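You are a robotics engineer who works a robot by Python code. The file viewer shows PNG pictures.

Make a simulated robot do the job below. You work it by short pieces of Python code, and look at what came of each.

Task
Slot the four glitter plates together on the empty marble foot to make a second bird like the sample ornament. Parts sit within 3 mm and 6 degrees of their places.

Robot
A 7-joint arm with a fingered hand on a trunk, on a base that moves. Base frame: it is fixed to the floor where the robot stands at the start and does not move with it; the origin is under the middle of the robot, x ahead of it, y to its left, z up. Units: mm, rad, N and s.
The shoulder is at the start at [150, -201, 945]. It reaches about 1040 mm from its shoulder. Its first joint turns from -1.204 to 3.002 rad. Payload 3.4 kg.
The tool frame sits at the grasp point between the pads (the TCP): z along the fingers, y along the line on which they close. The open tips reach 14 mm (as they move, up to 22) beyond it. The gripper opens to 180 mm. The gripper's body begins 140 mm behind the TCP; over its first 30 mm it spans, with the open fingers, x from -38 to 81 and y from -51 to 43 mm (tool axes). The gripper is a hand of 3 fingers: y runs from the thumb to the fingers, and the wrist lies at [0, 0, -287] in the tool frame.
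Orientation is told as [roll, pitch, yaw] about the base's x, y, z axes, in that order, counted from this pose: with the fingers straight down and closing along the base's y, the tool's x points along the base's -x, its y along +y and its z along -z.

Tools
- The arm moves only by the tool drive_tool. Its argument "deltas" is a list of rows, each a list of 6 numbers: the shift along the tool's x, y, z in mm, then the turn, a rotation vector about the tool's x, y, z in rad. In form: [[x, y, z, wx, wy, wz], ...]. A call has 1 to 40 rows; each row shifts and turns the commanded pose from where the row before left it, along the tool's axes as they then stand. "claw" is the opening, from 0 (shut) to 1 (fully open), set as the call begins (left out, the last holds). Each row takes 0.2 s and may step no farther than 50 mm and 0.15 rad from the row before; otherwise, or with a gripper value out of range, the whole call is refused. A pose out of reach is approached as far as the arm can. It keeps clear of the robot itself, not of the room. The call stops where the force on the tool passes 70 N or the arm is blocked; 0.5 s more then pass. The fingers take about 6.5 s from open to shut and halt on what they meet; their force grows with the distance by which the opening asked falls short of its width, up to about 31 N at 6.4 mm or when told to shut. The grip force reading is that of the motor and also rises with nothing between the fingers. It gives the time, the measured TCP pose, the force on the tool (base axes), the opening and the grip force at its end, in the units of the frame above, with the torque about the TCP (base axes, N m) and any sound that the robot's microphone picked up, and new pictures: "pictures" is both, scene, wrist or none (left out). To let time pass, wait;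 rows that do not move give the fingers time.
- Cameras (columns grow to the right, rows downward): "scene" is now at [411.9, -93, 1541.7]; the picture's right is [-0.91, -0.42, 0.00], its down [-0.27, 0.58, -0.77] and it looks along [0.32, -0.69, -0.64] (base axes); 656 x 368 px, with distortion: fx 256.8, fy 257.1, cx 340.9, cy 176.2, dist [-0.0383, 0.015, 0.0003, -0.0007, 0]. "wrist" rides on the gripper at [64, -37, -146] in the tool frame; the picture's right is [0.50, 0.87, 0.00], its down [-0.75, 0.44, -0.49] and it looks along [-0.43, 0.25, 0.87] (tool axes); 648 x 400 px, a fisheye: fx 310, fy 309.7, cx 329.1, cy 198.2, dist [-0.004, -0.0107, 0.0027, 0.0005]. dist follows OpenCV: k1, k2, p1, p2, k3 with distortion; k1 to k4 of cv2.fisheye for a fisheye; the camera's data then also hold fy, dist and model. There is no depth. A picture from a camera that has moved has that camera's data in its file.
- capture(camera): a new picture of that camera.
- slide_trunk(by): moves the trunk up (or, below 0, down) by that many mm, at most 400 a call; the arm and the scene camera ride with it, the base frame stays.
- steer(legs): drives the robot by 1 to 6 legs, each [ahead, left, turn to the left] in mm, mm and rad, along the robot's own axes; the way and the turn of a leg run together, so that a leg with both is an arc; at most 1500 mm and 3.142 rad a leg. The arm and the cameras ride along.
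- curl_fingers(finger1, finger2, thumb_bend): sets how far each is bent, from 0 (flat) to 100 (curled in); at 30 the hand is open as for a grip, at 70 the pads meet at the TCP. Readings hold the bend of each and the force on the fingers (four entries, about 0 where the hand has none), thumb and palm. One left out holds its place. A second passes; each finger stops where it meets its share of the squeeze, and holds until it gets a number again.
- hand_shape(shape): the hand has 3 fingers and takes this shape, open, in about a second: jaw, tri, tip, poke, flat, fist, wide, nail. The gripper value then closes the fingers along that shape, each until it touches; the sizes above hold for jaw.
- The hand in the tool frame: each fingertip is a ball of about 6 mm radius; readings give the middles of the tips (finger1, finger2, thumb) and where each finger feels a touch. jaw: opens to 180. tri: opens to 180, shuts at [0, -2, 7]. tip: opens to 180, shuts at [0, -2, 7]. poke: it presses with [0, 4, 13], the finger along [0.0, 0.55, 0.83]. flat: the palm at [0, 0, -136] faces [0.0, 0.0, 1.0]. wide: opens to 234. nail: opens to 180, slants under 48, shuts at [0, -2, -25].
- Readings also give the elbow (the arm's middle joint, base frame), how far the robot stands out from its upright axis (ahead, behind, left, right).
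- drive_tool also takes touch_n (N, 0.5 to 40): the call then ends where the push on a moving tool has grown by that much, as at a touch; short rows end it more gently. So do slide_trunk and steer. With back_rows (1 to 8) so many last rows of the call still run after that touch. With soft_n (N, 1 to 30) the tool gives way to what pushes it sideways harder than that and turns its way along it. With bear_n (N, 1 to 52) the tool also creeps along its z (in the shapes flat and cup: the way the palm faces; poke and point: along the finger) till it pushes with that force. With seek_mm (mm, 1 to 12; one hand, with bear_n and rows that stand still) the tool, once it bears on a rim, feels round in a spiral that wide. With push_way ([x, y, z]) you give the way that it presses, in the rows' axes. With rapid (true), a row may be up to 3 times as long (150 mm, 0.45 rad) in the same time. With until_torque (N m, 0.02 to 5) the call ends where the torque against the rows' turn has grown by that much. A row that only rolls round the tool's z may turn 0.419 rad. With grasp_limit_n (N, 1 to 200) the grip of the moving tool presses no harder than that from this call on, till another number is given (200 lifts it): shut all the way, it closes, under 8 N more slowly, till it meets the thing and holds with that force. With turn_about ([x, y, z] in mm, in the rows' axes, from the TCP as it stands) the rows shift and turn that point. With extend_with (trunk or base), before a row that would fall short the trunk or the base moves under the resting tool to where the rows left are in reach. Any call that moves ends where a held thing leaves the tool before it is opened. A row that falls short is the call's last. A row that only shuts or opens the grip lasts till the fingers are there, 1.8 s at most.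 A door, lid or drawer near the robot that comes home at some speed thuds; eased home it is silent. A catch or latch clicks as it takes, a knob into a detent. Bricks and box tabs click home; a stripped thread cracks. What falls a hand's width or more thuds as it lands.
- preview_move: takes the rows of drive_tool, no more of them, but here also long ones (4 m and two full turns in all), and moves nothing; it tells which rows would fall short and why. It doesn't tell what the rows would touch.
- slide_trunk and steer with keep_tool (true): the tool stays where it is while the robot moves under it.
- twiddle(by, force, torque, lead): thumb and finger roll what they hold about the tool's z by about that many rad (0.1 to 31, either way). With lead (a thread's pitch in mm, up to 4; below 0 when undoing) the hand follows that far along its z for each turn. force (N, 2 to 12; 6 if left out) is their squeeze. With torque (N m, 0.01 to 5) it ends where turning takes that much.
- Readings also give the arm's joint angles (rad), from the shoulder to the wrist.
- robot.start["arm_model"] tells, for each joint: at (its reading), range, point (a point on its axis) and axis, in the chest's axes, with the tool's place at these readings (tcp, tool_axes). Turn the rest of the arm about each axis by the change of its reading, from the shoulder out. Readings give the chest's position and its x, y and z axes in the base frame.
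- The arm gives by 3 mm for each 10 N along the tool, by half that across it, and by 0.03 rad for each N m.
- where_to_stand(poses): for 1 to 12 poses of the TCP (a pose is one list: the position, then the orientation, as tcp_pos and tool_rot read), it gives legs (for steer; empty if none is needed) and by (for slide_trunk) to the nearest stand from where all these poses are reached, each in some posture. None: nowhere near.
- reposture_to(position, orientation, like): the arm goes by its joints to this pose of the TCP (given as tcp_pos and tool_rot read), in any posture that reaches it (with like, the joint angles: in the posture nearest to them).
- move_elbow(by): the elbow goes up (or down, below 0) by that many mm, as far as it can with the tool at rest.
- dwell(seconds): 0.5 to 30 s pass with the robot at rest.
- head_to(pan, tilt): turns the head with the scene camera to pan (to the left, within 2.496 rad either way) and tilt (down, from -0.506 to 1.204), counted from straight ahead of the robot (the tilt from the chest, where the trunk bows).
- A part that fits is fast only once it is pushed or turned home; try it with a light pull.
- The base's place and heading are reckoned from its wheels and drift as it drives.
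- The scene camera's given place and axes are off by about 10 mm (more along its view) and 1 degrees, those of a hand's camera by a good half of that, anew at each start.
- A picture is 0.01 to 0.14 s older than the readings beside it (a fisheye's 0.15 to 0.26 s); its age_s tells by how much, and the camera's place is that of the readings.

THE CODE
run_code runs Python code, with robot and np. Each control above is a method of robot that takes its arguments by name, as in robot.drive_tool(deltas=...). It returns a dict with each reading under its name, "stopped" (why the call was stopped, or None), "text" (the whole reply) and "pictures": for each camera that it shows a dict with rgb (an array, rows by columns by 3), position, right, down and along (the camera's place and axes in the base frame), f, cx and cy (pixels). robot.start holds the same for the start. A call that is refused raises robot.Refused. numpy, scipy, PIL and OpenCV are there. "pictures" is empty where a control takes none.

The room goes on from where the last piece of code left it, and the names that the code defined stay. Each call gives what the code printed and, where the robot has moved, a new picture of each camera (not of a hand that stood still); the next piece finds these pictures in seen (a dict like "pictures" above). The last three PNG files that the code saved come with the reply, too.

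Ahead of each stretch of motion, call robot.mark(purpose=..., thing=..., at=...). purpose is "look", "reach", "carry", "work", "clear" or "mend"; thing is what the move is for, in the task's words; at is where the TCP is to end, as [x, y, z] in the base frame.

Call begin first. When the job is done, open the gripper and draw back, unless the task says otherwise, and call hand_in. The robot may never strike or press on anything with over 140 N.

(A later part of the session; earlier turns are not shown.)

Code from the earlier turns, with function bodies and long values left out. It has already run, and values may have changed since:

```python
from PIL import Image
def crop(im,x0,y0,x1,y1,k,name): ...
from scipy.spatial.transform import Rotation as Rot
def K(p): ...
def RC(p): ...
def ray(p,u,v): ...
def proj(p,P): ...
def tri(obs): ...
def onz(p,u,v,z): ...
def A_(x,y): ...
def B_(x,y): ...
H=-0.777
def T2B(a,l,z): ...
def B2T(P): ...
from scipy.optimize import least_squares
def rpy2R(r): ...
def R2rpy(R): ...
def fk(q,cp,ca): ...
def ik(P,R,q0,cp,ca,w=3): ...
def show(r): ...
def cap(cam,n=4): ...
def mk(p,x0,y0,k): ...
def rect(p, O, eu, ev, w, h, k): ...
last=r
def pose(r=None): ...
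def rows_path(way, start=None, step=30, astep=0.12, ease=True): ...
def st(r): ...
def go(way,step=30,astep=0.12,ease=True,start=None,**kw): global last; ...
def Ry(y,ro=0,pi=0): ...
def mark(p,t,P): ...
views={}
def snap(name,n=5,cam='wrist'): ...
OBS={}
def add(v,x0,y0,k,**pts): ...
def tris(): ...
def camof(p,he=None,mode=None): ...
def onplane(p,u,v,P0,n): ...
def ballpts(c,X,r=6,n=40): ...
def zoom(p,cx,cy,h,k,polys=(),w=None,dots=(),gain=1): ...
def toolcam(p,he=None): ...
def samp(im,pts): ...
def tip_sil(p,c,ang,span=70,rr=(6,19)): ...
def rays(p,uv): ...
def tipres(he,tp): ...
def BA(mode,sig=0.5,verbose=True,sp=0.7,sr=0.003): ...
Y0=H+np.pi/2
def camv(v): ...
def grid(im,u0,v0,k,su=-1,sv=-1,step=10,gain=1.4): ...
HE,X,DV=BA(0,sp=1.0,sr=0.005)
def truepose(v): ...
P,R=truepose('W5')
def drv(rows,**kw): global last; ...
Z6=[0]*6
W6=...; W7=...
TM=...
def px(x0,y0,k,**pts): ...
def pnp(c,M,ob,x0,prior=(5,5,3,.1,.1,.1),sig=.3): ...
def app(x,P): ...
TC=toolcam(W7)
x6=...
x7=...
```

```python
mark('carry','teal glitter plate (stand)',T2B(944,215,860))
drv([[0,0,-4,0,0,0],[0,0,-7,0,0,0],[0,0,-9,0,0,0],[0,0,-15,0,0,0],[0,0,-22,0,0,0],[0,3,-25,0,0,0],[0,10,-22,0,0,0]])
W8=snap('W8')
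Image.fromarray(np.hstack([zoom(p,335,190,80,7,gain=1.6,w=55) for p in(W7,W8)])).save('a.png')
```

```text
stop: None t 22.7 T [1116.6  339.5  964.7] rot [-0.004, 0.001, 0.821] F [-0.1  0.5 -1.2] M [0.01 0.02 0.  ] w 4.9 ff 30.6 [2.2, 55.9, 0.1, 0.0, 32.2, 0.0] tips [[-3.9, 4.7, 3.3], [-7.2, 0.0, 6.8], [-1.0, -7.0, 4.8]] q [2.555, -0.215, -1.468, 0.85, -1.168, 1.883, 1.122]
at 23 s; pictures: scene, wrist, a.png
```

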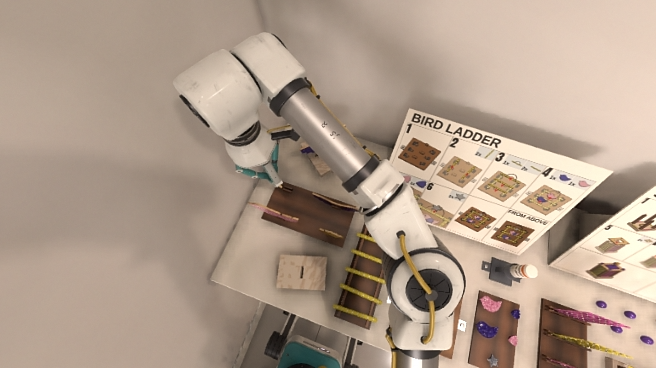

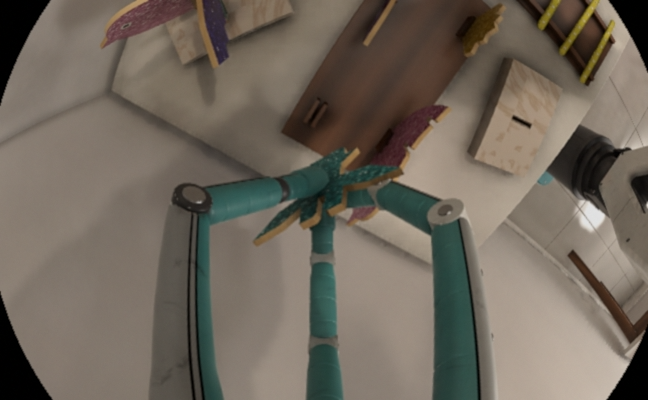

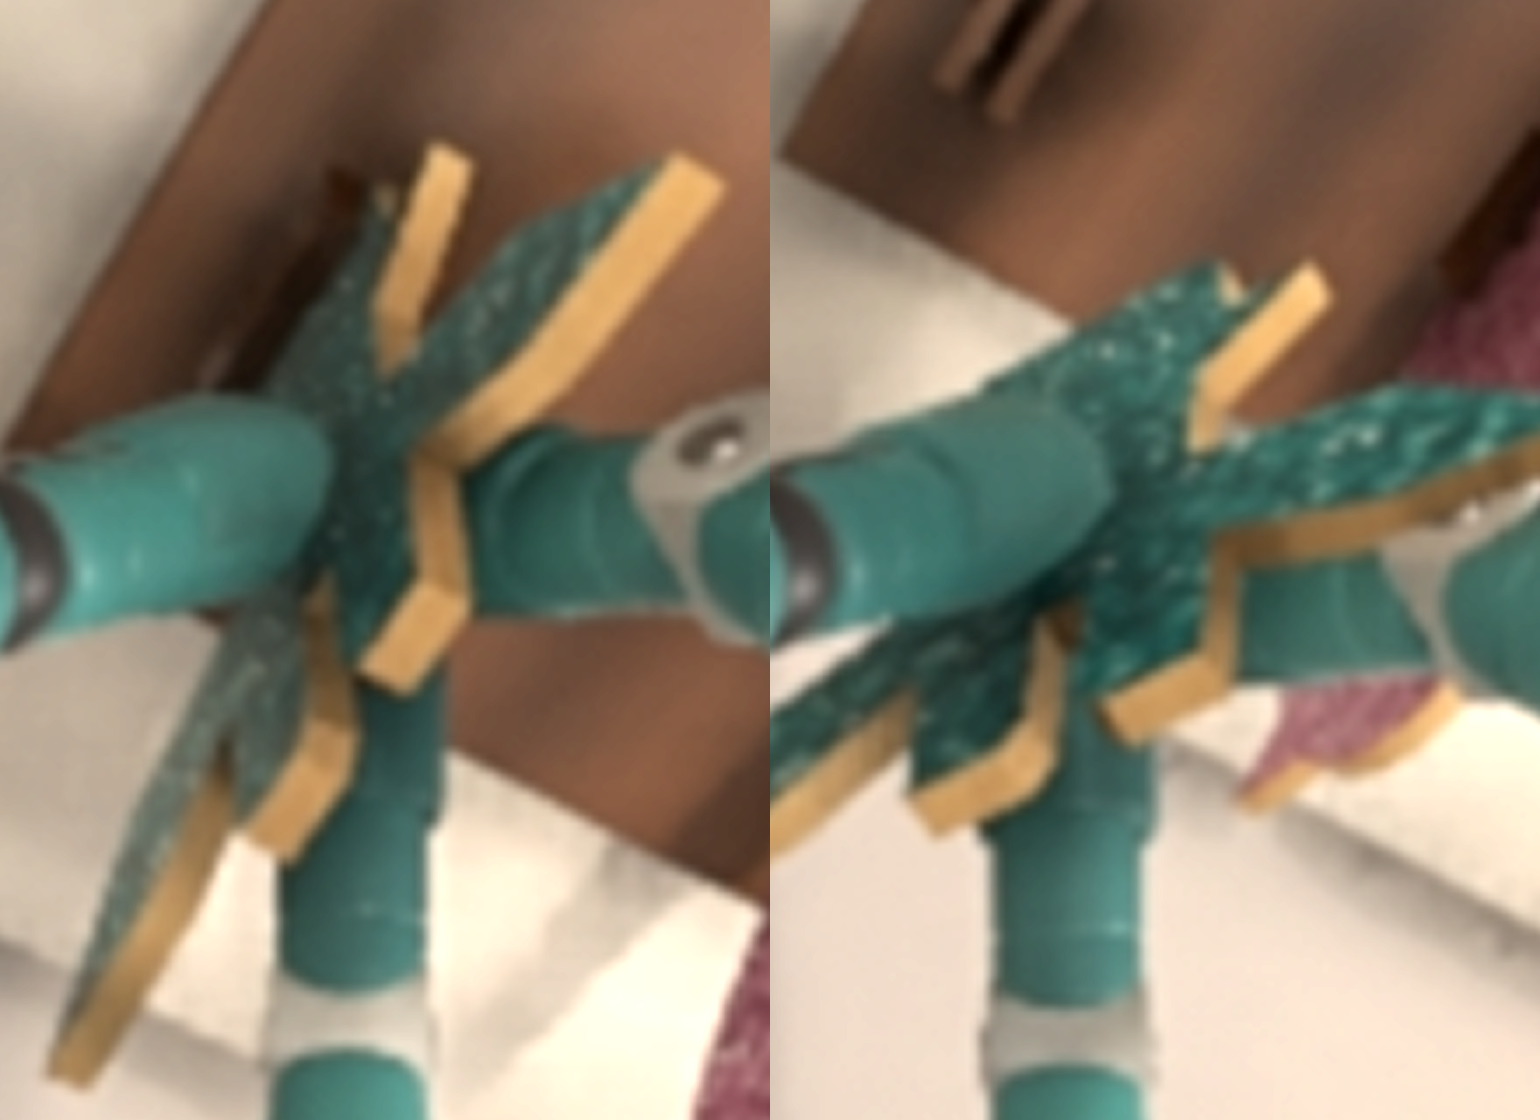

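```python
print(last['text'])
last=robot.dwell(seconds=1.0);st(last)
W9=snap('W9')
Image.fromarray(np.vstack([zoom(p,330,195,55,7,gain=1.4,w=85) for p in(W8,W9)])).save('a.png')
```

```text
t: 22.7
tcp_pos: [1034.2, -540.8, 964.7]
tool_rot: [-0.004, 0.001, 0.821]
force: [0.3, 0.4, -1.2]
torque: [0.02, 0.01, 0.0]
grip_width: 4.9
finger_force: 30.6
shape: jaw
bend: [72.0, 70.0, 68.0]
finger forces: [2.2, 55.9, 0.1, 0.0, 32.2, 0.0]
fingertips: [[-3.9, 4.7, 3.3], [-7.2, 0.0, 6.8], [-1.0, -7.0, 4.8]]
touch: [[26.1, 14.0, -21.3], [-5.6, -0.1, 6.1], [-0.8, -5.1, 4.9]]
joint angles: [2.555, -0.215, -1.468, 0.85, -1.168, 1.883, 1.122]
elbow: [733.9, -691.7, 1134.4]
joints allow a turn about the tool's z of: [1.92, -4.014]
trunk travel left (down, up): [-60.0, 482.0]
robot x, y, heading: [465.2, -297.7, -0.78]
stands out: [687.0, 281.0, 289.0, 272.0]
chest position: [559.4, -397.0, 952.0]
chest axes: [[0.6351, -0.6304, -0.4464], [0.7046, 0.7096, 0.0006], [0.3163, -0.3149, 0.8949]]
head pan, tilt: [0.353, 1.199]
stop: None t 23.7 T [1116.2  339.7  964.9] rot [-0.004, 0.001, 0.821] F [-0.2  0.6  0.2] M [0.   0.03 0.01] w 4.9 ff 30.4 [2.3, 59.8, 0.0, 0.0, 33.8, 0.0] tips [[-3.9, 4.7, 3.3], [-6.9, 0.2, 5.9], [0.3, -8.9, 5.8]] q [2.555, -0.215, -1.468, 0.848, -1.166, 1.885, 1.122]
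at 24 s; pictures: scene, wrist, a.png
```

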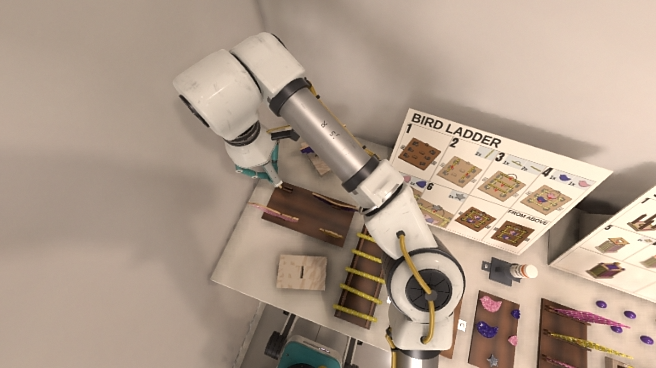

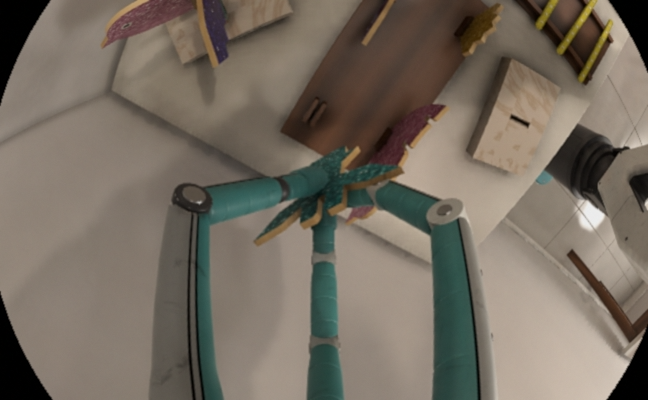

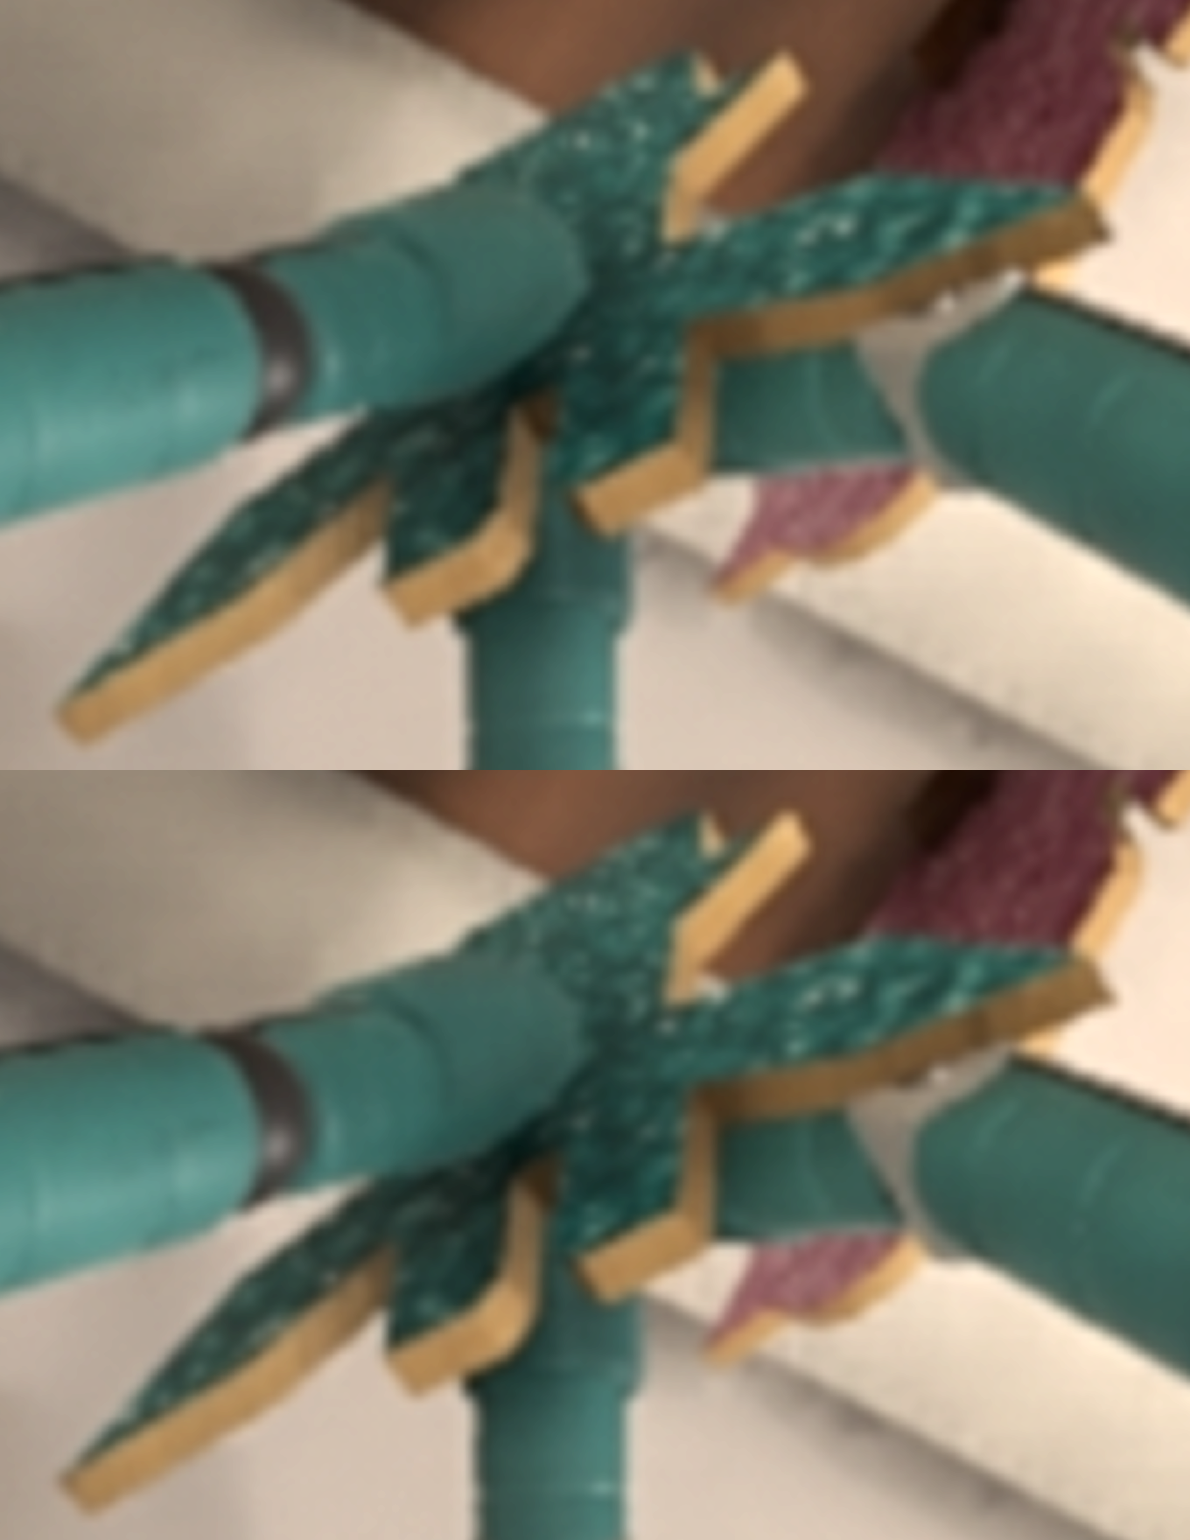

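```python
TOB={'W4':{n:OBS[n]['W4'] for n in TM},'W5':{n:OBS[n]['W5'] for n in TM},'W3':{n:OBS[n]['W3'] for n in TM},'W2':{n:OBS[n]['W2'] for n in TM if 'W2' in OBS[n]},
'W6':px(280,110,7,tealR=(640,121),tealL=(27,1020),prR=(385,537),prL=(213,787),footR=(444,127),footL=(190,523)),
'W7':px(280-110,110,7,tealR=(1472,170),tealL=(836,1081),prR=(1217,593),prL=(1036,850),footR=(1226,152)),
'W8':px(245,140,7,tealR=(1098,215),tealL=(72,729),prR=(696,462),prL=(399,608),footR=(797,69)),
'W9':px(245,30,7,tealR=(1103,978),tealL=(76,1498),prR=(700,1231),prL=(404,1377),footR=(801,828))}
def tmodel(m): return {'tealR':(43.6,0,m[0]),'tealL':(-43.6,0,m[0]),'prR':(m[1],0,0),'prL':(-m[1],0,0),'footR':(m[2],0,m[3]),'footL':(-m[2],0,m[3])}
x0=[]
for v in TOB:
    if v in('W8','W9'):x0.append([0,0,-25,0,0,.5])
    else:
        P,R=views[v]['tcp'];x0.append(np.r_[R.T@(T2B(1135,341,882.5)-P),Rot.from_matrix(R.T@Ry(Y0)).as_rotvec()])
x0=np.array(x0)
def f(x):
    M=tmodel(x[:4]);res=[]
    for (v,ob),xp in zip(TOB.items(),x[4:].reshape(-1,6)):
        res.append((proj(TC,app(xp,[M[n] for n in ob]))-np.array(list(ob.values()))).ravel()/.3)
    return np.concatenate(res+[((x[4:].reshape(-1,6)-x0)[:5]/[3,3,3,.03,.03,.03]).ravel()])
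o=least_squares(f,np.r_[5.5,11.5,23.3,63,x0.ravel()],x_scale='jac',loss='soft_l1');sd=np.sqrt(np.diag(np.linalg.inv(o.jac.T@o.jac)))
print(o.x[:4],sd[:4],o.cost);print(o.x[4:].reshape(-1,6),sd[-6:]);TM=tmodel(o.x[:4]);x9=o.x[-6:]
def face(p,c,x,u0,v0,w,h,k,y=-2,gain=1.4):
    Rm=Rot.from_rotvec(x[3:]).as_matrix();q=dict(c);q['rgb']=p['rgb']
    return grid(rect(q,app(x,[u0,y,v0]),Rm[:,0],Rm[:,2],w,h,k),u0,v0,k,1,1,gain=gain)
Image.fromarray(face(W9,TC,x9,-50,-10,100,100,9)).save('a.png')
```

```text
[ 6.202 11.853 24.021 64.903] [0.201 0.064 0.132 1.109] 20.291838591304824
[[  -2.878   -4.275   60.713    0.009   -0.003   -0.045]
 [   2.891   -0.718    8.301   -0.009   -0.003   -0.018]
 [-119.045  -23.818   83.67     0.01    -0.011   -0.578]
 [-220.496   81.916   92.274   -0.      -0.004   -1.133]
 [   1.211   -4.344  -20.247   -0.011   -0.003    0.01 ]
 [   1.47     0.07   -24.96     0.038   -0.015    0.011]
 [  -2.275   -2.125  -24.433   -0.04     0.006    0.503]
 [  -1.713   -2.102  -24.981   -0.033    0.015    0.495]] [0.277 0.171 0.485 0.006 0.006 0.004]
at 24 s; pictures: a.png
```

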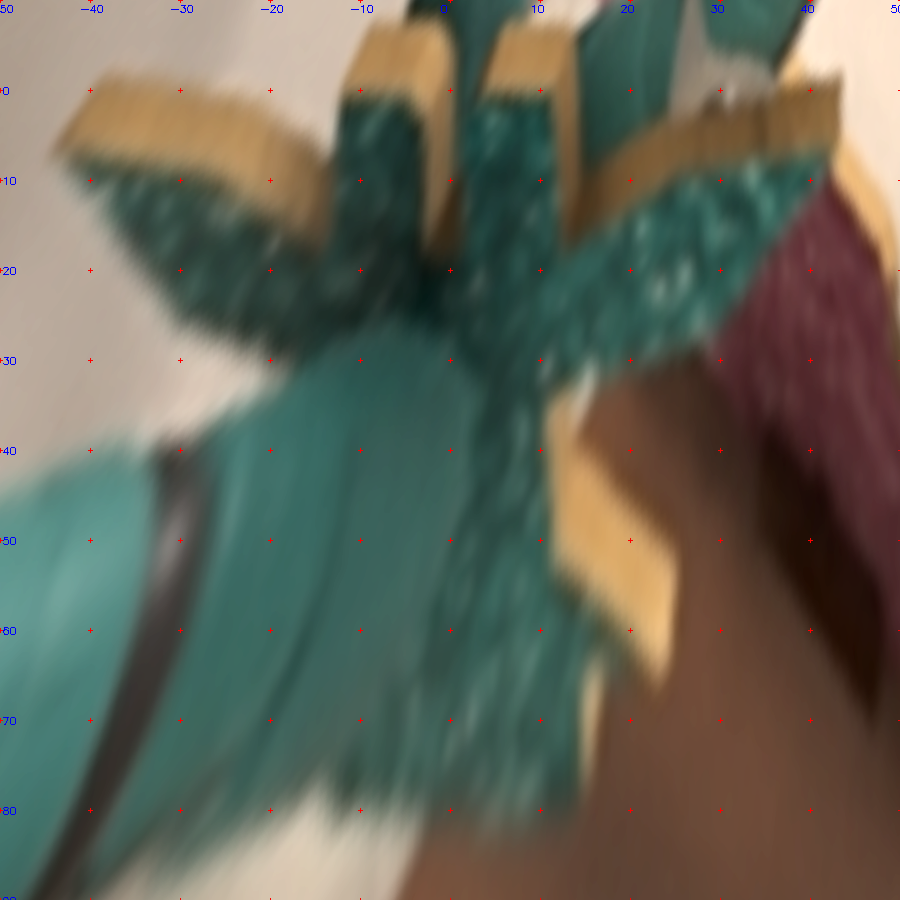

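```python
def tool_for(Pp,Rp,xin):
    R=Rp@Rot.from_rotvec(xin[3:]).as_matrix().T;return Pp-R@xin[:3],R
YM=H+0.303
P1,R1=tool_for(T2B(944,215.1,816+81.5+12),Ry(YM),x9)
print(B2T(P1),R2rpy(R1))
way=[(T2B(1000,255,965),Ry(H+1.0)),(T2B(960,226,940),R1),(P1+[0,0,22],R1),(P1,R1)]
print(robot.preview_move(deltas=rows_path(way))['text'])
go(way,step=22,astep=.1)
W10=snap('W10')
Image.fromarray(zoom(W10,335,165,90,7,gain=1.3,w=95)).save('a.png')
```

```text
[942.034 214.847 884.451] [-0.035 -0.006  0.022]
every row is in reach
fingertips at the last pose, as now bent (base frame): [[826.0, -504.0, 881.0], [829.0, -509.0, 879.0], [822.0, -516.0, 879.0]]
stop: None t 27.0 T [942.2 215.5 885.6] rot [-0.037, -0.004, 0.022] F [-0.8  0.6  0.4] M [ 0.01  0.01 -0.01] w 3.9 ff 30.6 [4.1, 0.0, 0.0, 0.0, 36.0, 0.0] tips [[-4.7, 1.6, 2.2], [-8.4, -2.0, 5.8], [-0.3, -9.8, 6.9]] q [2.588, 0.164, -1.492, 1.836, -1.018, 1.611, 2.463]
at 27 s; pictures: scene, wrist, a.png
```

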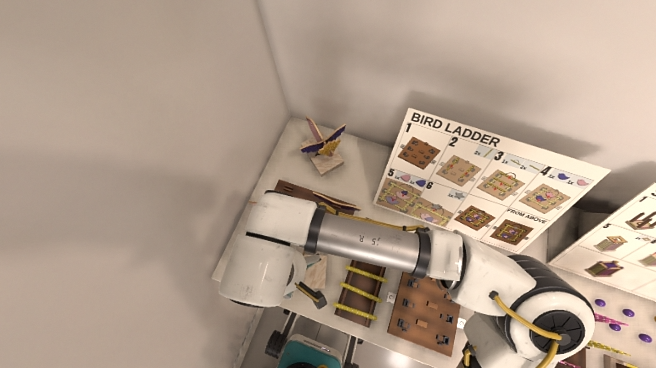

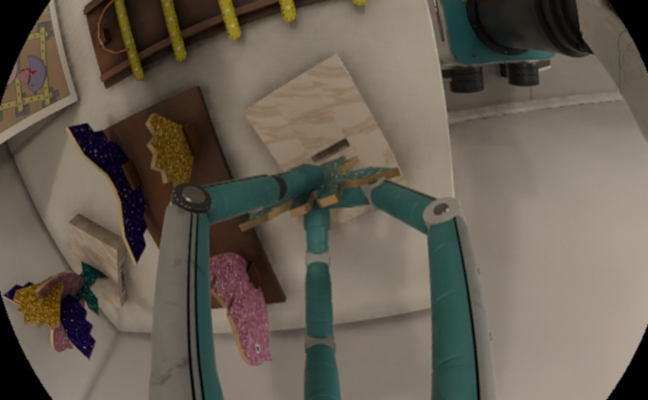

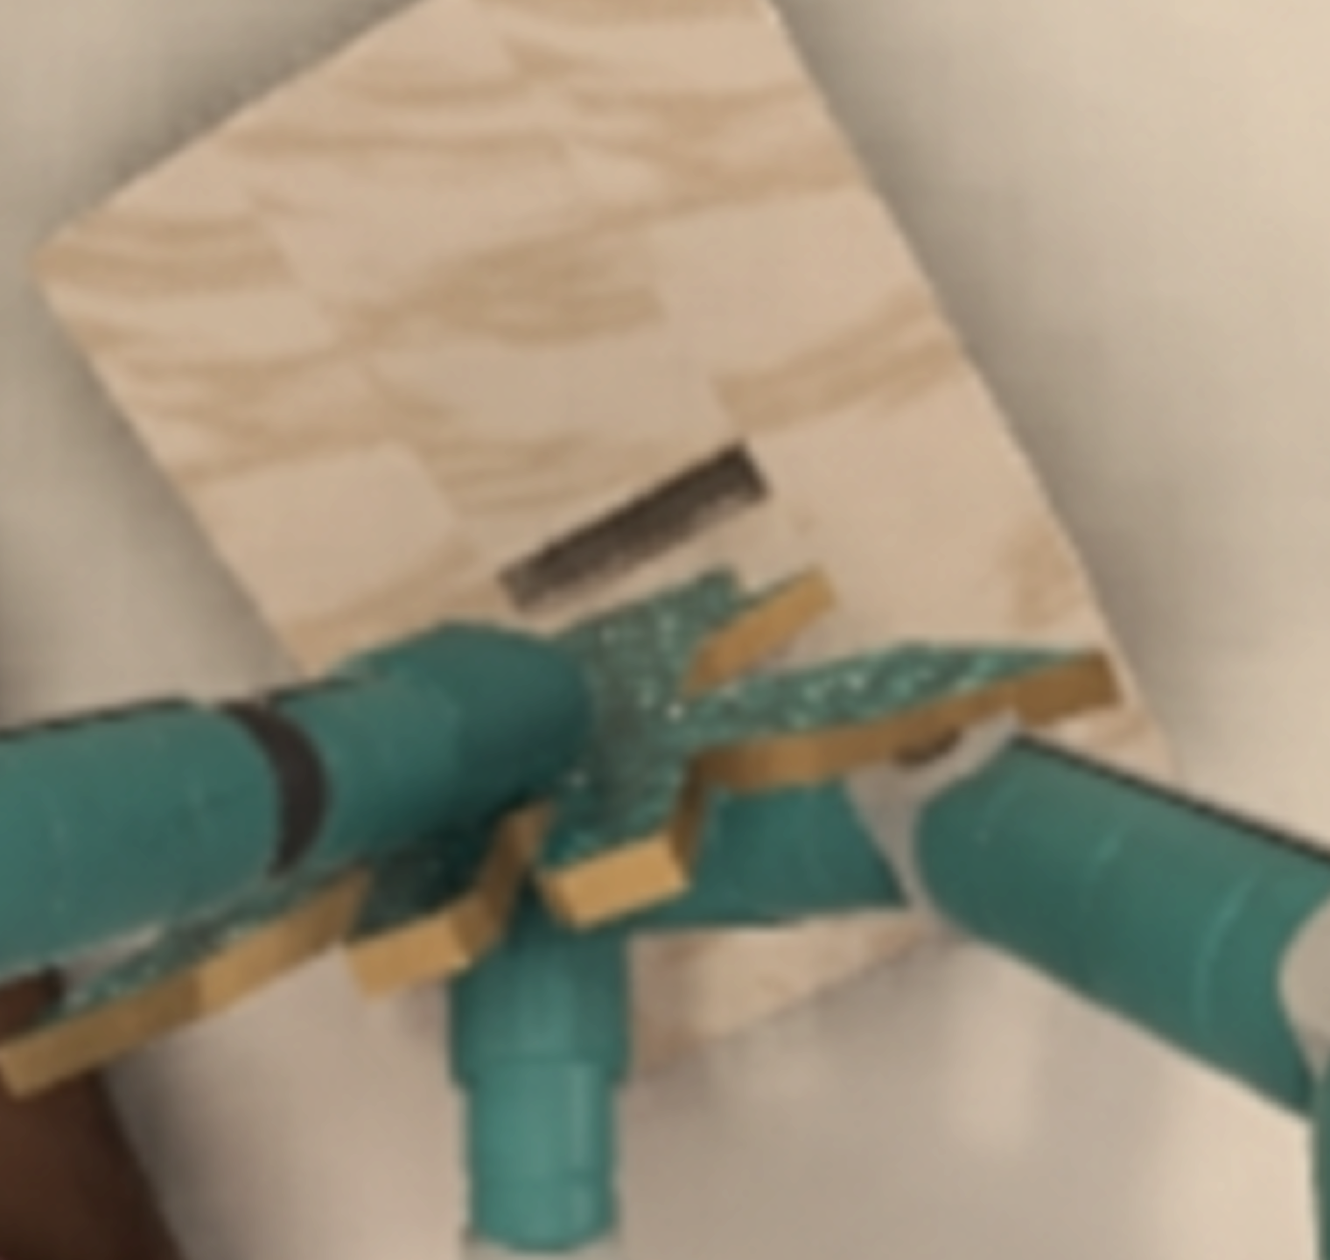

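```python
print(last['text'])
ob=px(240,75,7,tealR=(1114,677),tealL=(6,1077),prR=(680,861),prL=(358,976),footR=(826,581))
x10=pnp(TC,TM,ob,x9,prior=(5,5,3,.3,.3,.3))
add('W10',240,75,7,slotN=(756,466),slotF=(510,594),mFR=(27,262),mNL=(1183,775))
crop(W10['rgb'],50,40,420,380,4,'a.png')
Image.fromarray(zoom(W10,320,195,55,7,gain=1.4,w=95,dots=proj(TC,app(x10,list(TM.values())+[(14.5,-2,81.5),(-14.5,-2,81.5)])))).save('b.png')
```

```text
t: 27.0
tcp_pos: [822.9, -507.0, 885.6]
tool_rot: [-0.037, -0.004, 0.022]
force: [-0.2, 1.0, 0.4]
torque: [0.02, 0.0, -0.01]
grip_width: 3.9
finger_force: 30.6
shape: jaw
bend: [73.0, 70.0, 68.0]
finger forces: [4.1, 0.0, 0.0, 0.0, 36.0, 0.0]
fingertips: [[-4.7, 1.6, 2.2], [-8.4, -2.0, 5.8], [-0.3, -9.8, 6.9]]
touch: [[24.8, 12.2, -19.2], -, [-2.6, -7.0, 6.1]]
joint angles: [2.588, 0.164, -1.492, 1.836, -1.018, 1.611, 2.463]
elbow: [636.9, -795.9, 1157.4]
joints allow a turn about the tool's z of: [0.698, -5.585]
trunk travel left (down, up): [-60.0, 482.0]
robot x, y, heading: [465.2, -297.7, -0.78]
stands out: [555.0, 281.0, 267.0, 294.0]
chest position: [557.2, -396.7, 954.1]
chest axes: [[0.637, -0.6315, -0.4421], [0.7047, 0.7095, 0.0018], [0.3126, -0.3127, 0.897]]
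head pan, tilt: [0.353, 1.199]
pose [  0.339  -8.502 -24.04   -0.161  -0.047   0.644] sd [0.173 0.122 0.322 0.004 0.003 0.003] res [ 0.1 -0.2  0.  -0.2 -0.2  0.2  0.2  0.1 -0.1  0.1]
at 27 s; pictures: a.png, b.png
```

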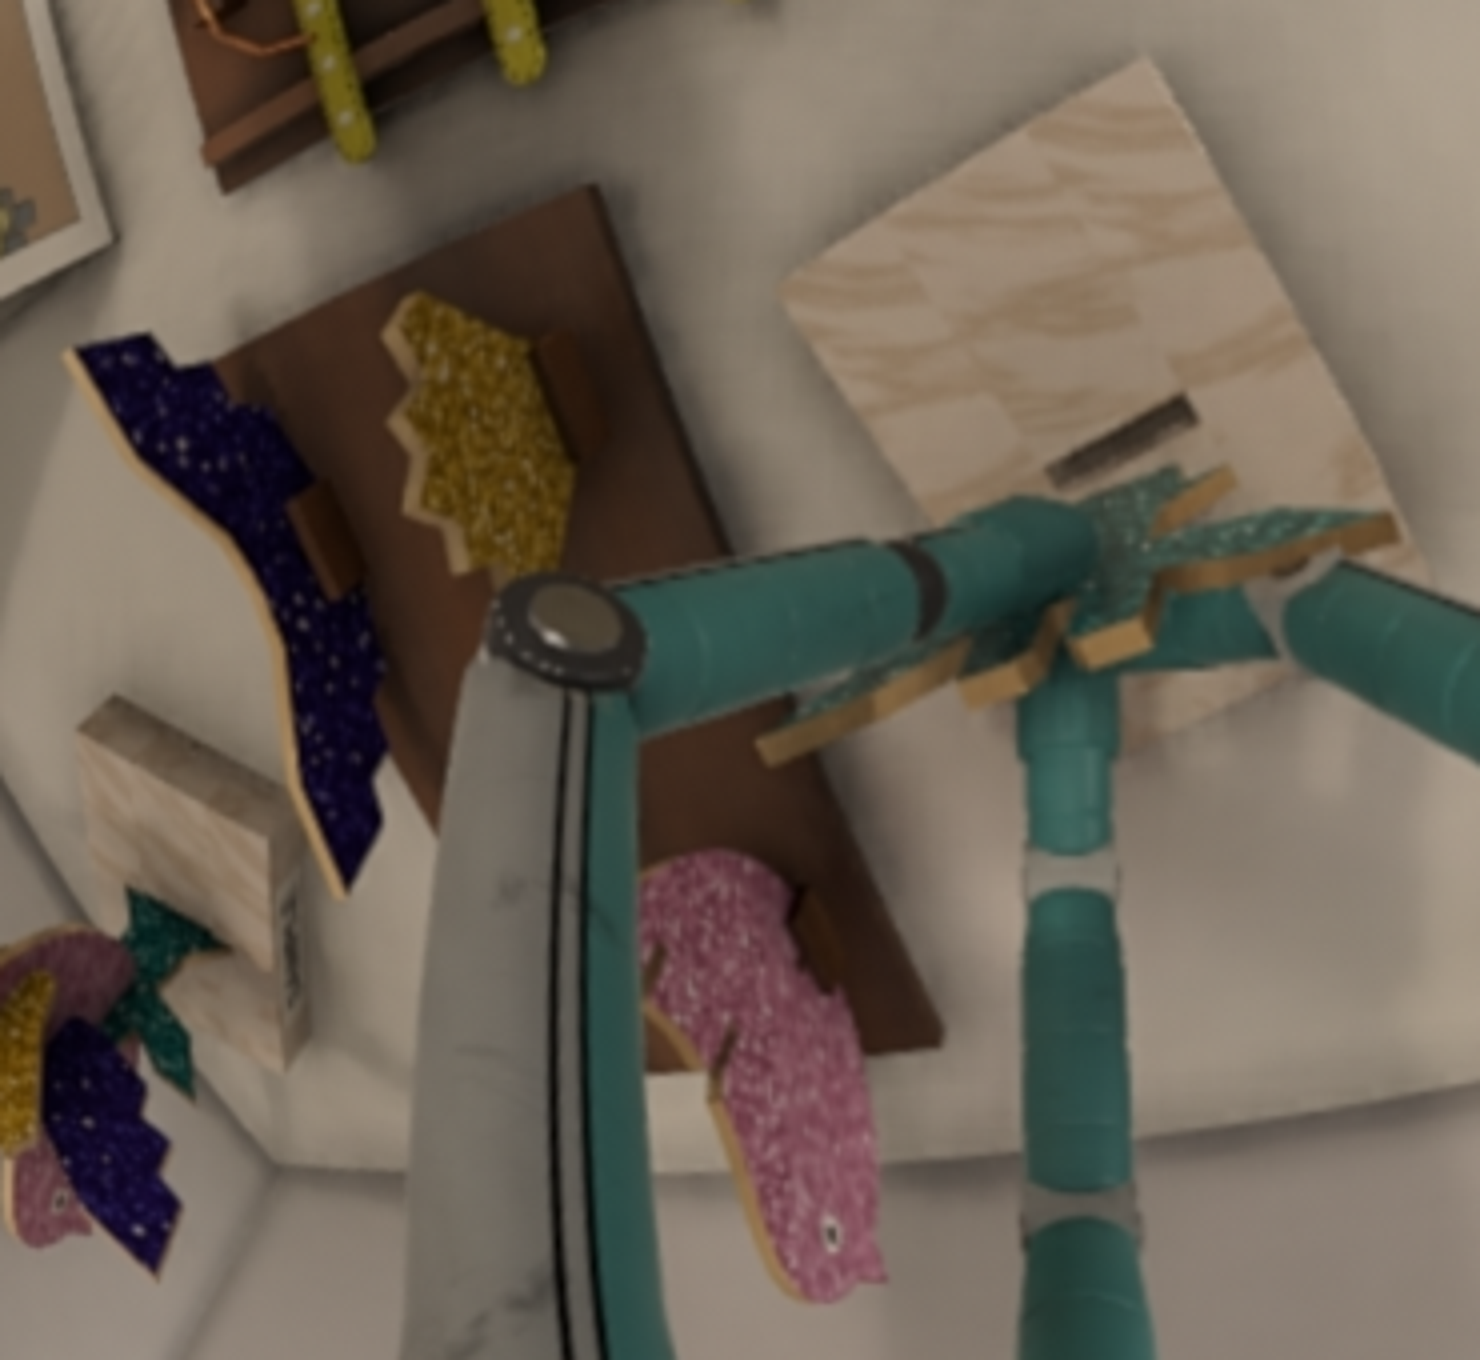

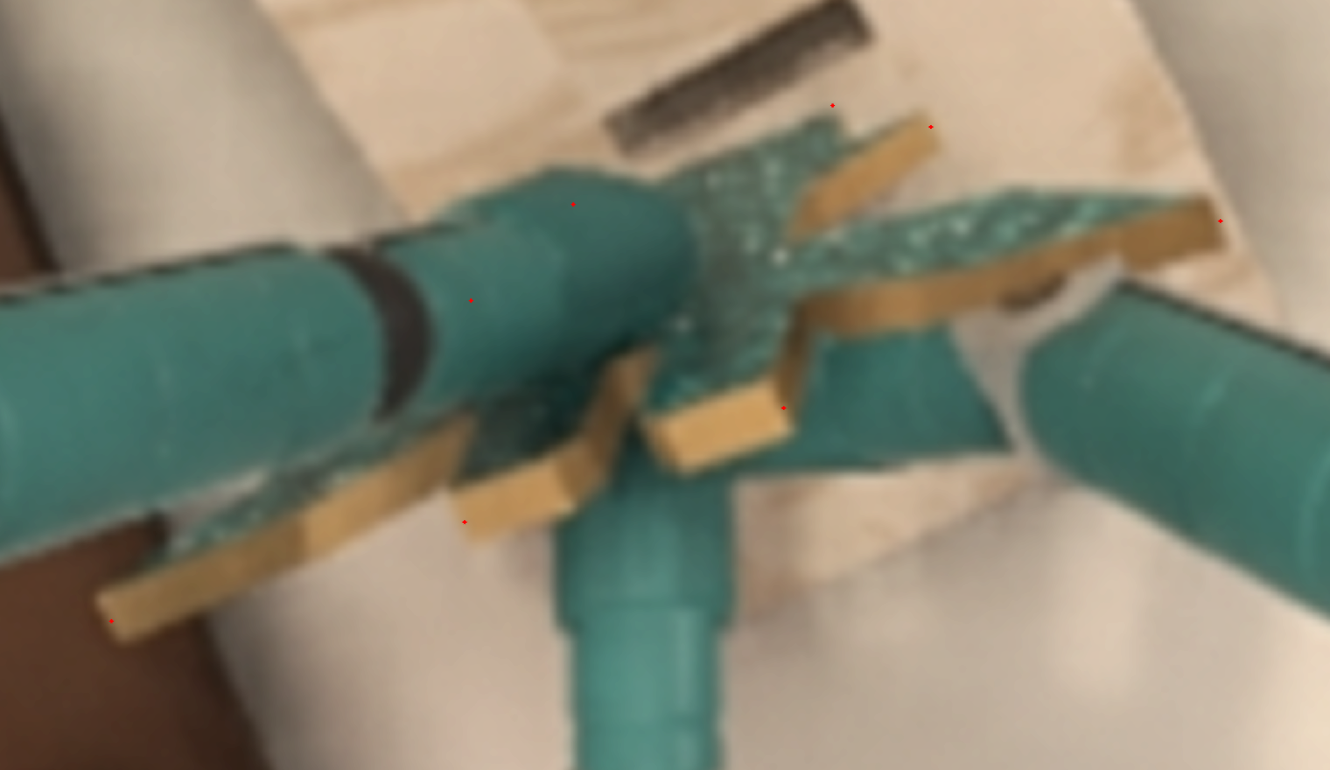

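```python
add('W10',50,40,4,mNR=(1145,55),rackFR=(590,184),rackFL=(932,1047),navyL=(340,900),sm1=(78,731),sm2=(266,837),swL=(157,1281),beak=(887,1281),eye=(832,1235))
HE,X,DV=BA(0,sp=1.0,sr=0.005);TC=toolcam(W7)
x10=pnp(TC,TM,ob,x9,prior=(5,5,3,.3,.3,.3))
P,R=truepose('W10')
Rp=R@Rot.from_rotvec(x10[3:]).as_matrix()
print('plate rpy',R2rpy(Rp)-[0,0,YM],'tab',B2T(P+R@app(x10,[0,0,80])))
q=camv('W10')
for uv in px(240,75,7,a=(742,440),b=(770,492),c=(523,614),d=(497,575)).values():print(B2T(onz(q,*uv,816.3)))
```

```text
mode 0 cost 70.6 he [ 3.639 -3.193 -4.813] [  1.986  11.337 -11.753] sd [0.79  0.668 1.549 3.273 2.65  1.38 ] tips [-0.187 -0.533  0.02   0.858 -0.166  0.377  0.345]
  W1 [-0.7 -0.2  0.4] [-1.5 -0.8  6.1] rms 0.5
  W2 [-0.2  0.3 -0.6] [-3.1  1.4  4.3] rms 0.41
  W3 [ 0.1  0.3 -2.7] [ 3.   4.1 -2.6] rms 0.38
  W4 [-0.7 -0.7  0.1] [  0.5  -1.5 -15.6] rms 0.33
  W5 [0.9 0.5 1.1] [ 3.7 -3.1  1. ] rms 0.24
  W10 [ 0.5 -0.3  0.6] [-4.7  7.2  4.3] rms 0.43
slotN [929.2 211.1 815. ] W1[ 0.7 -0.6] W2[0.5 0.2] W3[-0.2  0.2] W4[0.1 0.1] W5[ 0.1 -0.1] W10[-0.6 -0.3]
slotF [958.3 219.9 815.2] W1[-0.5  0.7] W2[-0.2 -0.7] W3[0.4 0.6] W4[-0.1 -0.3] W5[-0.   0.2] W10[0. 0.]
rackFL [1033.9  375.9  803.6] W1[-0.1  0.8] W2[-0.2  0.4] W3[-0.1 -0.7] W10[1. 0.]
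rackFR [1039.1  139.   795.5] W1[ 0.1 -1. ] W2[-0.1 -0. ] W3[0.  0.2] W10[-0.3  0.1]
mNR [922.7 145.4 814.1] W1[ 0.1 -0.1] W2[0.2 0.4] W3[-0.2 -0.3] W4[-0.1  1.1] W5[ 0.  -0.3] W10[-0.1 -0.3]
mFR [999.5 170.3 815.2] W1[-0.7  0.2] W2[-0.5 -0.6] W3[-0.1  0.1] W4[0.  0.6] W5[-0.1  0.5] W10[-0.1  0. ]
mFL [964.3 284.9 814.4] W1[-0.2  0.1] W2[0.5 0.2] W4[ 0.2 -0.3] W5[-0.1 -0. ]
beak [1052.3  408.9  859.3] W1[ 0.2 -0.5] W2[-0.3 -0.2] W4[-0.1  0.4] W5[0.  0.2] W10[-0.4 -0.2]
tealR [1135.9  297.2  875.7] W1[-0.2 -0.5] W2[-0.7 -0.4] W3[-1.1 -0.1] W4[-0.   0.5] W5[0.1 0.4]
navyL [1135.9  261.3  859.2] W1[0.6 1. ] W2[0.6 1.1] W3[ 0.1 -0.5] W4[-0.2 -0. ] W5[ 0.2 -0.6] W10[ 0.6 -0.2]
eye [1051.2  372.8  869.1] W1[0.4 0.1] W2[ 0.1 -0.1] W10[-0.2 -0.2]
mNL [886.9 260.7 812.5] W3[-0.2 -0.1] W4[-0.3 -0.7] W5[ 0.3 -0.6] W10[0.9 1.2]
tealL [1133.7  384.7  876.4] W3[-0.1 -0.1] W1[-0.6 -0.3] W4[ 0.4 -0. ] W5[-0.3  0.3]
tail [1057.2  262.9  884.7] W2[-0.3 -0.1] W4[0.2 0.1] W5[-0.2  0.1]
sm1 [1274.2  220.8  809.6] W3[0.2 0. ] W2[0.2 0.4] W1[-0.2  0.2] W10[-0.1 -0.4]
sm2 [1205.7  267.1  814.7] W3[ 0.7 -0.3] W2[0.1 0.2] W1[-0.2 -0.3] W4[-0.5 -0.3] W5[ 0.2 -0. ] W10[-0.1  0.5]
swL [1211.1  319.9  934.7] W1[1.  0.5] W2[ 0.8 -0.2] W4[-0.1 -0.3] W5[ 0.  -0.1] W10[-0.   0.1]
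footR [1135.7  317.2  816.7] W1[ 0.1 -0.1] W2[-0.4  0. ] W3[-0.1 -0.4] W4[0.2 0.2] W5[-0.2  0.2]
prR [1135.   329.3  881. ] W2[ 0.4 -0.2] W3[-0.2  0.4] W4[ 0.2 -0.3] W5[-0.1 -0. ]
prL [1134.5  352.4  882.4] W2[-0.5 -0.2] W3[0.4 0.5] W4[-0.2  0.1] W5[ 0.2 -0.2]
footL [1134.9  363.9  820.4] W3[0.3 0.5] W4[ 0.3 -0.3] W5[-0.2 -0.1]
pose [  0.427  -8.508 -24.309  -0.159  -0.047   0.644] sd [0.173 0.121 0.323 0.004 0.003 0.003] res [ 0.1 -0.2  0.  -0.2 -0.2  0.2  0.2  0.1 -0.1  0.1]
plate rpy [ 0.132 -0.012 -0.144] tab [947.336 220.237 831.529]
[929.631 207.9   816.3  ]
[927.935 214.263 816.3  ]
[957.29 222.08 816.3 ]
[958.927 216.999 816.3  ]
at 27 s; pictures: none, as the robot has not moved
```

```python
SL=T2B(943.7,215.4,814.7)
P1,R1=tool_for(SL+[0,0,80+6],Ry(YM),x10)
go([(P1,R1)],start=truepose('W10'),step=6,astep=.06)
W11=snap('W11')
Image.fromarray(zoom(W11,335,145,100,7,gain=1.3,w=110)).save('a.png')
```

```text
stop: None t 28.8 T [938.3 216.3 873.5] rot [-0.138, 0.081, 0.156] F [-0.4  0.6 -0.5] M [ 0.01 -0.02 -0.01] w 4.0 ff 31.2 [3.7, 0.0, 0.0, 0.0, 37.0, 0.0] tips [[-4.5, 0.4, 3.1], [-8.1, -3.2, 6.3], [-0.3, -9.8, 6.9]] q [2.602, 0.065, -1.515, 1.794, -1.031, 1.688, 2.36]
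at 29 s; pictures: scene, wrist, a.png
```

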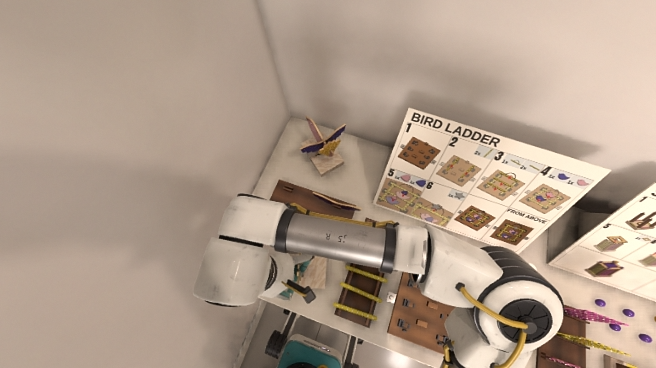

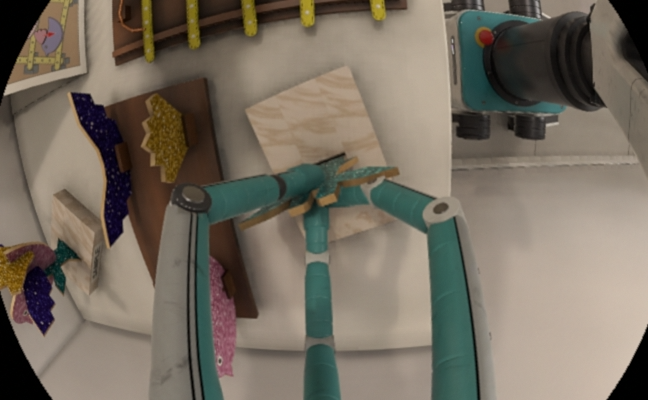

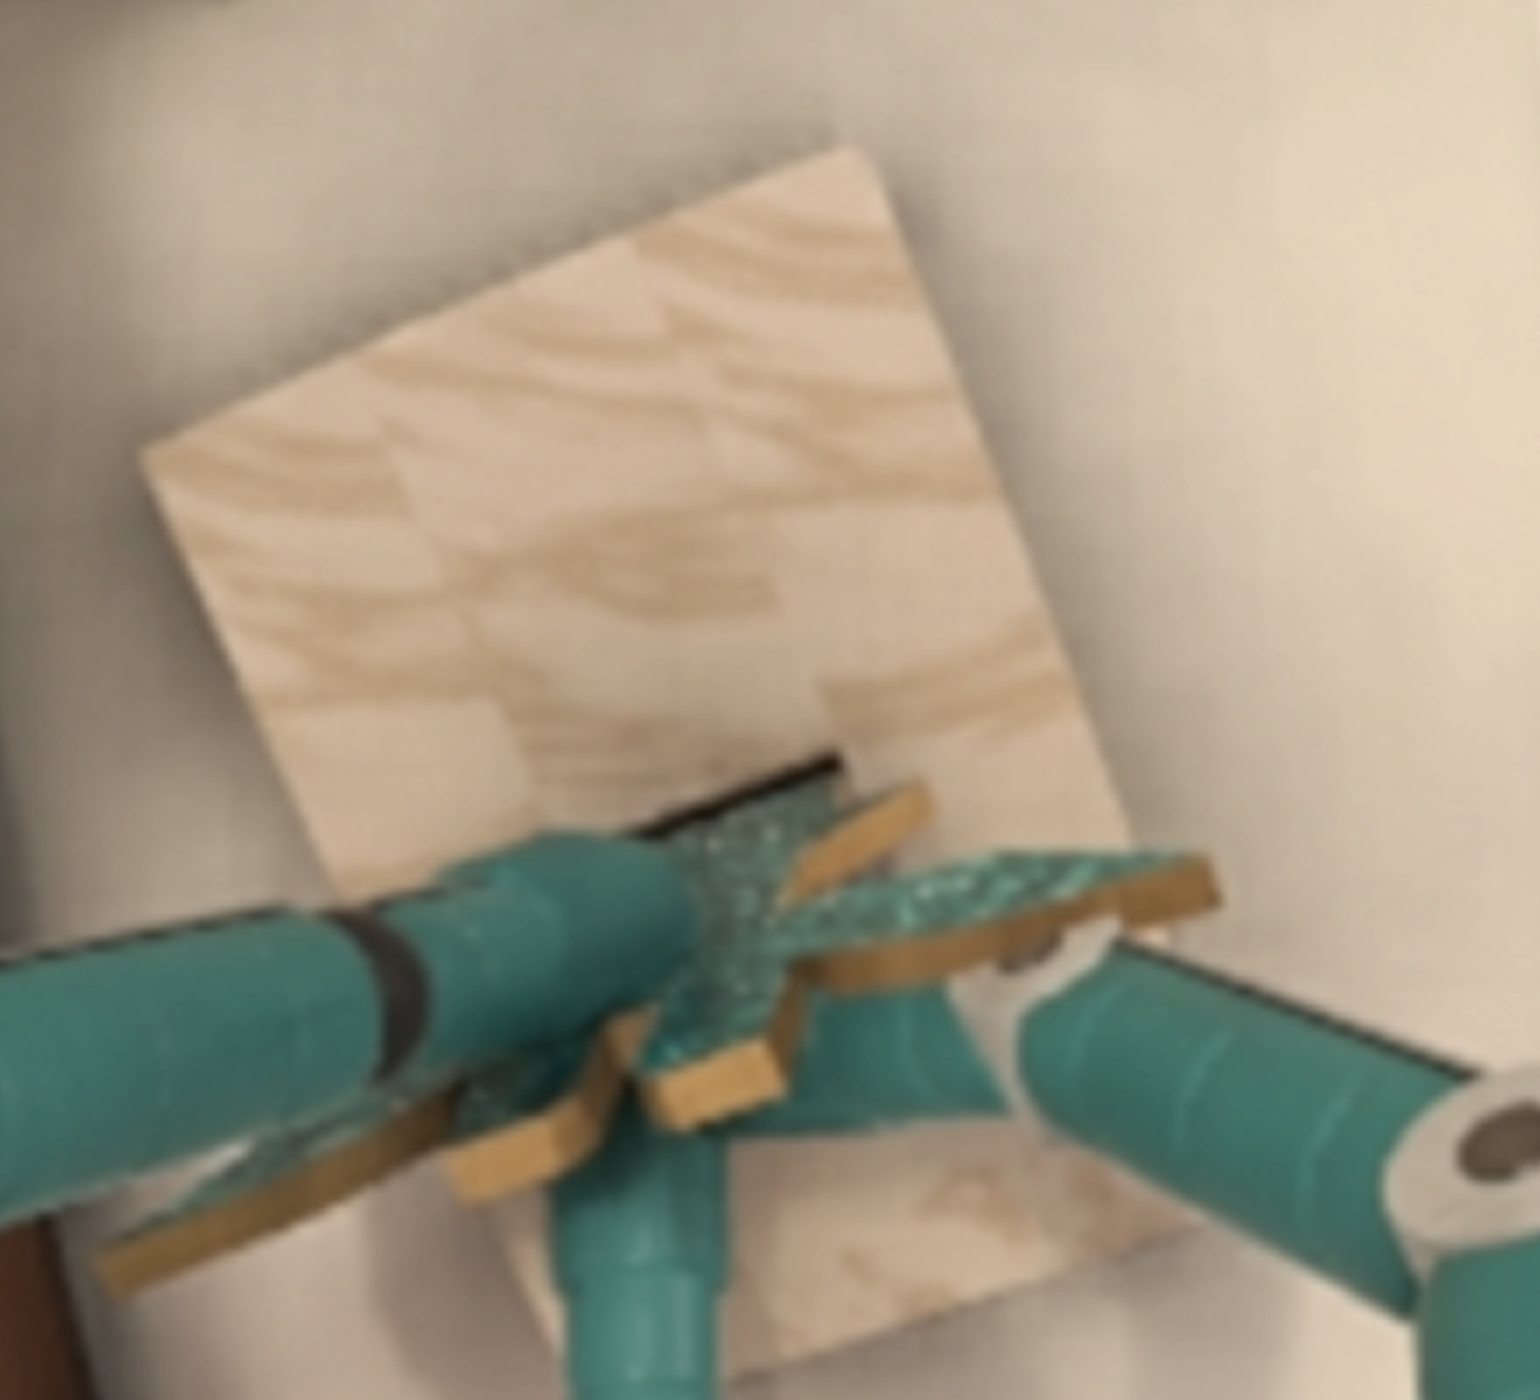

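```python
ob=px(225,45,7,tealR=(1216,879),tealL=(108,1281),prR=(777,1062),prL=(456,1181),footR=(926,793))
x11=pnp(TC,TM,ob,x10,prior=(5,5,3,.3,.3,.3))
def fixview(v,ob,XX=None,sp=1.0,sr=.005,sig=.4):
    XX=XX or X;ns=list(ob);Pm=np.array([XX[n] for n in ns]);uv=np.array([ob[n] for n in ns])
    def f(d):
        DV[v]=d;return np.r_[(proj(camv(v),Pm)-uv).ravel()/sig,d/([sp]*3+[sr]*3)]
    o=least_squares(f,np.zeros(6),x_scale='jac');DV[v]=o.x;print(v,B2T(o.x[:3]),B2T(o.x[3:])*1e3,(o.fun[:-6]*sig).round(1))
X['slotc']=onz(camv('W10'),*px(240,75,7,a=(742,440))['a'],814.7)
fixview('W11',px(225,45,7,mNR=(858,142),mFR=(136,456),slotc=(836,751)))
P,R=truepose('W11');Rp=R@Rot.from_rotvec(x11[3:]).as_matrix();RM=Ry(YM)
toM=lambda Q:(np.array(Q)-SL)@RM
print('plate rpy',R2rpy(Rp)-[0,0,YM],'tab',toM(P+R@app(x11,[0,0,80])),'slotc',toM(X['slotc']))
q=camv('W11')
for uv in px(225,45,7,a=(836,751),b=(640,829),c=(828,773),d=(670,838)).values():print(toM(onz(q,*uv,814.7)),toM(onz(q,*uv,821)))
print(toM(q['position']))
```

```text
pose [  0.652  -9.094 -24.139  -0.169  -0.054   0.643] sd [0.172 0.12  0.323 0.004 0.003 0.003] res [-0.2 -0.2 -0.3  0.   0.1  0.4  0.3 -0.2  0.2 -0. ]
W11 [-0.773  0.4    0.366] [0.506 2.773 5.987] [-0.2 -0.7  0.4  0.3 -0.   0.4]
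plate rpy [ 0.016 -0.013 -0.002] tab [-0.097  0.562 -4.297] slotc [15.469 -2.529  0.   ]
[15.61  -2.814  0.   ] [16.254 -4.037 -6.3  ]
[-6.572 -2.502  0.   ] [-5.291 -3.734 -6.3  ]
[13.979 -0.939  0.   ] [14.67  -2.216 -6.3  ]
[-4.009 -0.447  0.   ] [-2.802 -1.738 -6.3  ]
[  38.024  -45.397 -219.307]
at 29 s; pictures: none, as the robot has not moved
```

```python
mark('work','teal glitter plate (stand)',pose()[0]+[0,0,-20])
def wrows(d,n,R=None):
    R=pose()[1] if R is None else R
    return [np.r_[R.T@np.array(d,float)/n,0,0,0]]*n
drv(wrows(RM@[0,-.2,2],1)+wrows([0,0,-20],10),touch_n=4)
W12=snap('W12');print(last['text'])
Image.fromarray(zoom(W12,335,145,100,7,gain=1.3,w=110)).save('a.png')
```

```text
stop: stopped in row 11: the force on the tool changed by as much as was asked; the commanded pose now lies on the row's line, as far along as the tool got t 31.5 T [937.6 217.1 856.3] rot [-0.14, 0.081, 0.157] F [-0.7 -0.4  1.2] M [-0.04  0.01 -0.04] w 4.7 ff 31.0 [3.6, 0.0, 0.0, 0.0, 37.9, 0.0] tips [[-4.5, 0.4, 3.1], [-8.1, -3.2, 6.3], [-0.3, -9.8, 6.9]] q [2.583, 0.058, -1.534, 1.815, -1.054, 1.662, 2.375]
t: 31.5
tcp_pos: [820.7, -502.6, 856.3]
tool_rot: [-0.14, 0.081, 0.157]
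force: [-0.8, 0.2, 1.2]
torque: [-0.02, 0.03, -0.04]
grip_width: 4.7
finger_force: 31.0
shape: jaw
bend: [73.0, 70.0, 68.0]
finger forces: [3.6, 0.0, 0.0, 0.0, 37.9, 0.0]
fingertips: [[-4.5, 0.4, 3.1], [-8.1, -3.2, 6.3], [-0.3, -9.8, 6.9]]
touch: [[24.2, 10.9, -20.2], -, [-2.3, -8.9, 5.5]]
joint angles: [2.583, 0.058, -1.534, 1.815, -1.054, 1.662, 2.375]
elbow: [666.5, -769.8, 1153.3]
joints allow a turn about the tool's z of: [0.873, -5.411]
trunk travel left (down, up): [-62.0, 480.0]
robot x, y, heading: [465.1, -297.6, -0.78]
stands out: [559.0, 281.0, 267.0, 270.0]
chest position: [557.3, -396.6, 954.0]
chest axes: [[0.6369, -0.6314, -0.4423], [0.7046, 0.7096, 0.0017], [0.3128, -0.3127, 0.8968]]
head pan, tilt: [0.353, 1.199]
stopped in row 11: the force on the tool changed by as much as was asked; the commanded pose now lies on the row's line, as far along as the tool got
at 32 s; pictures: scene, wrist, a.png
```

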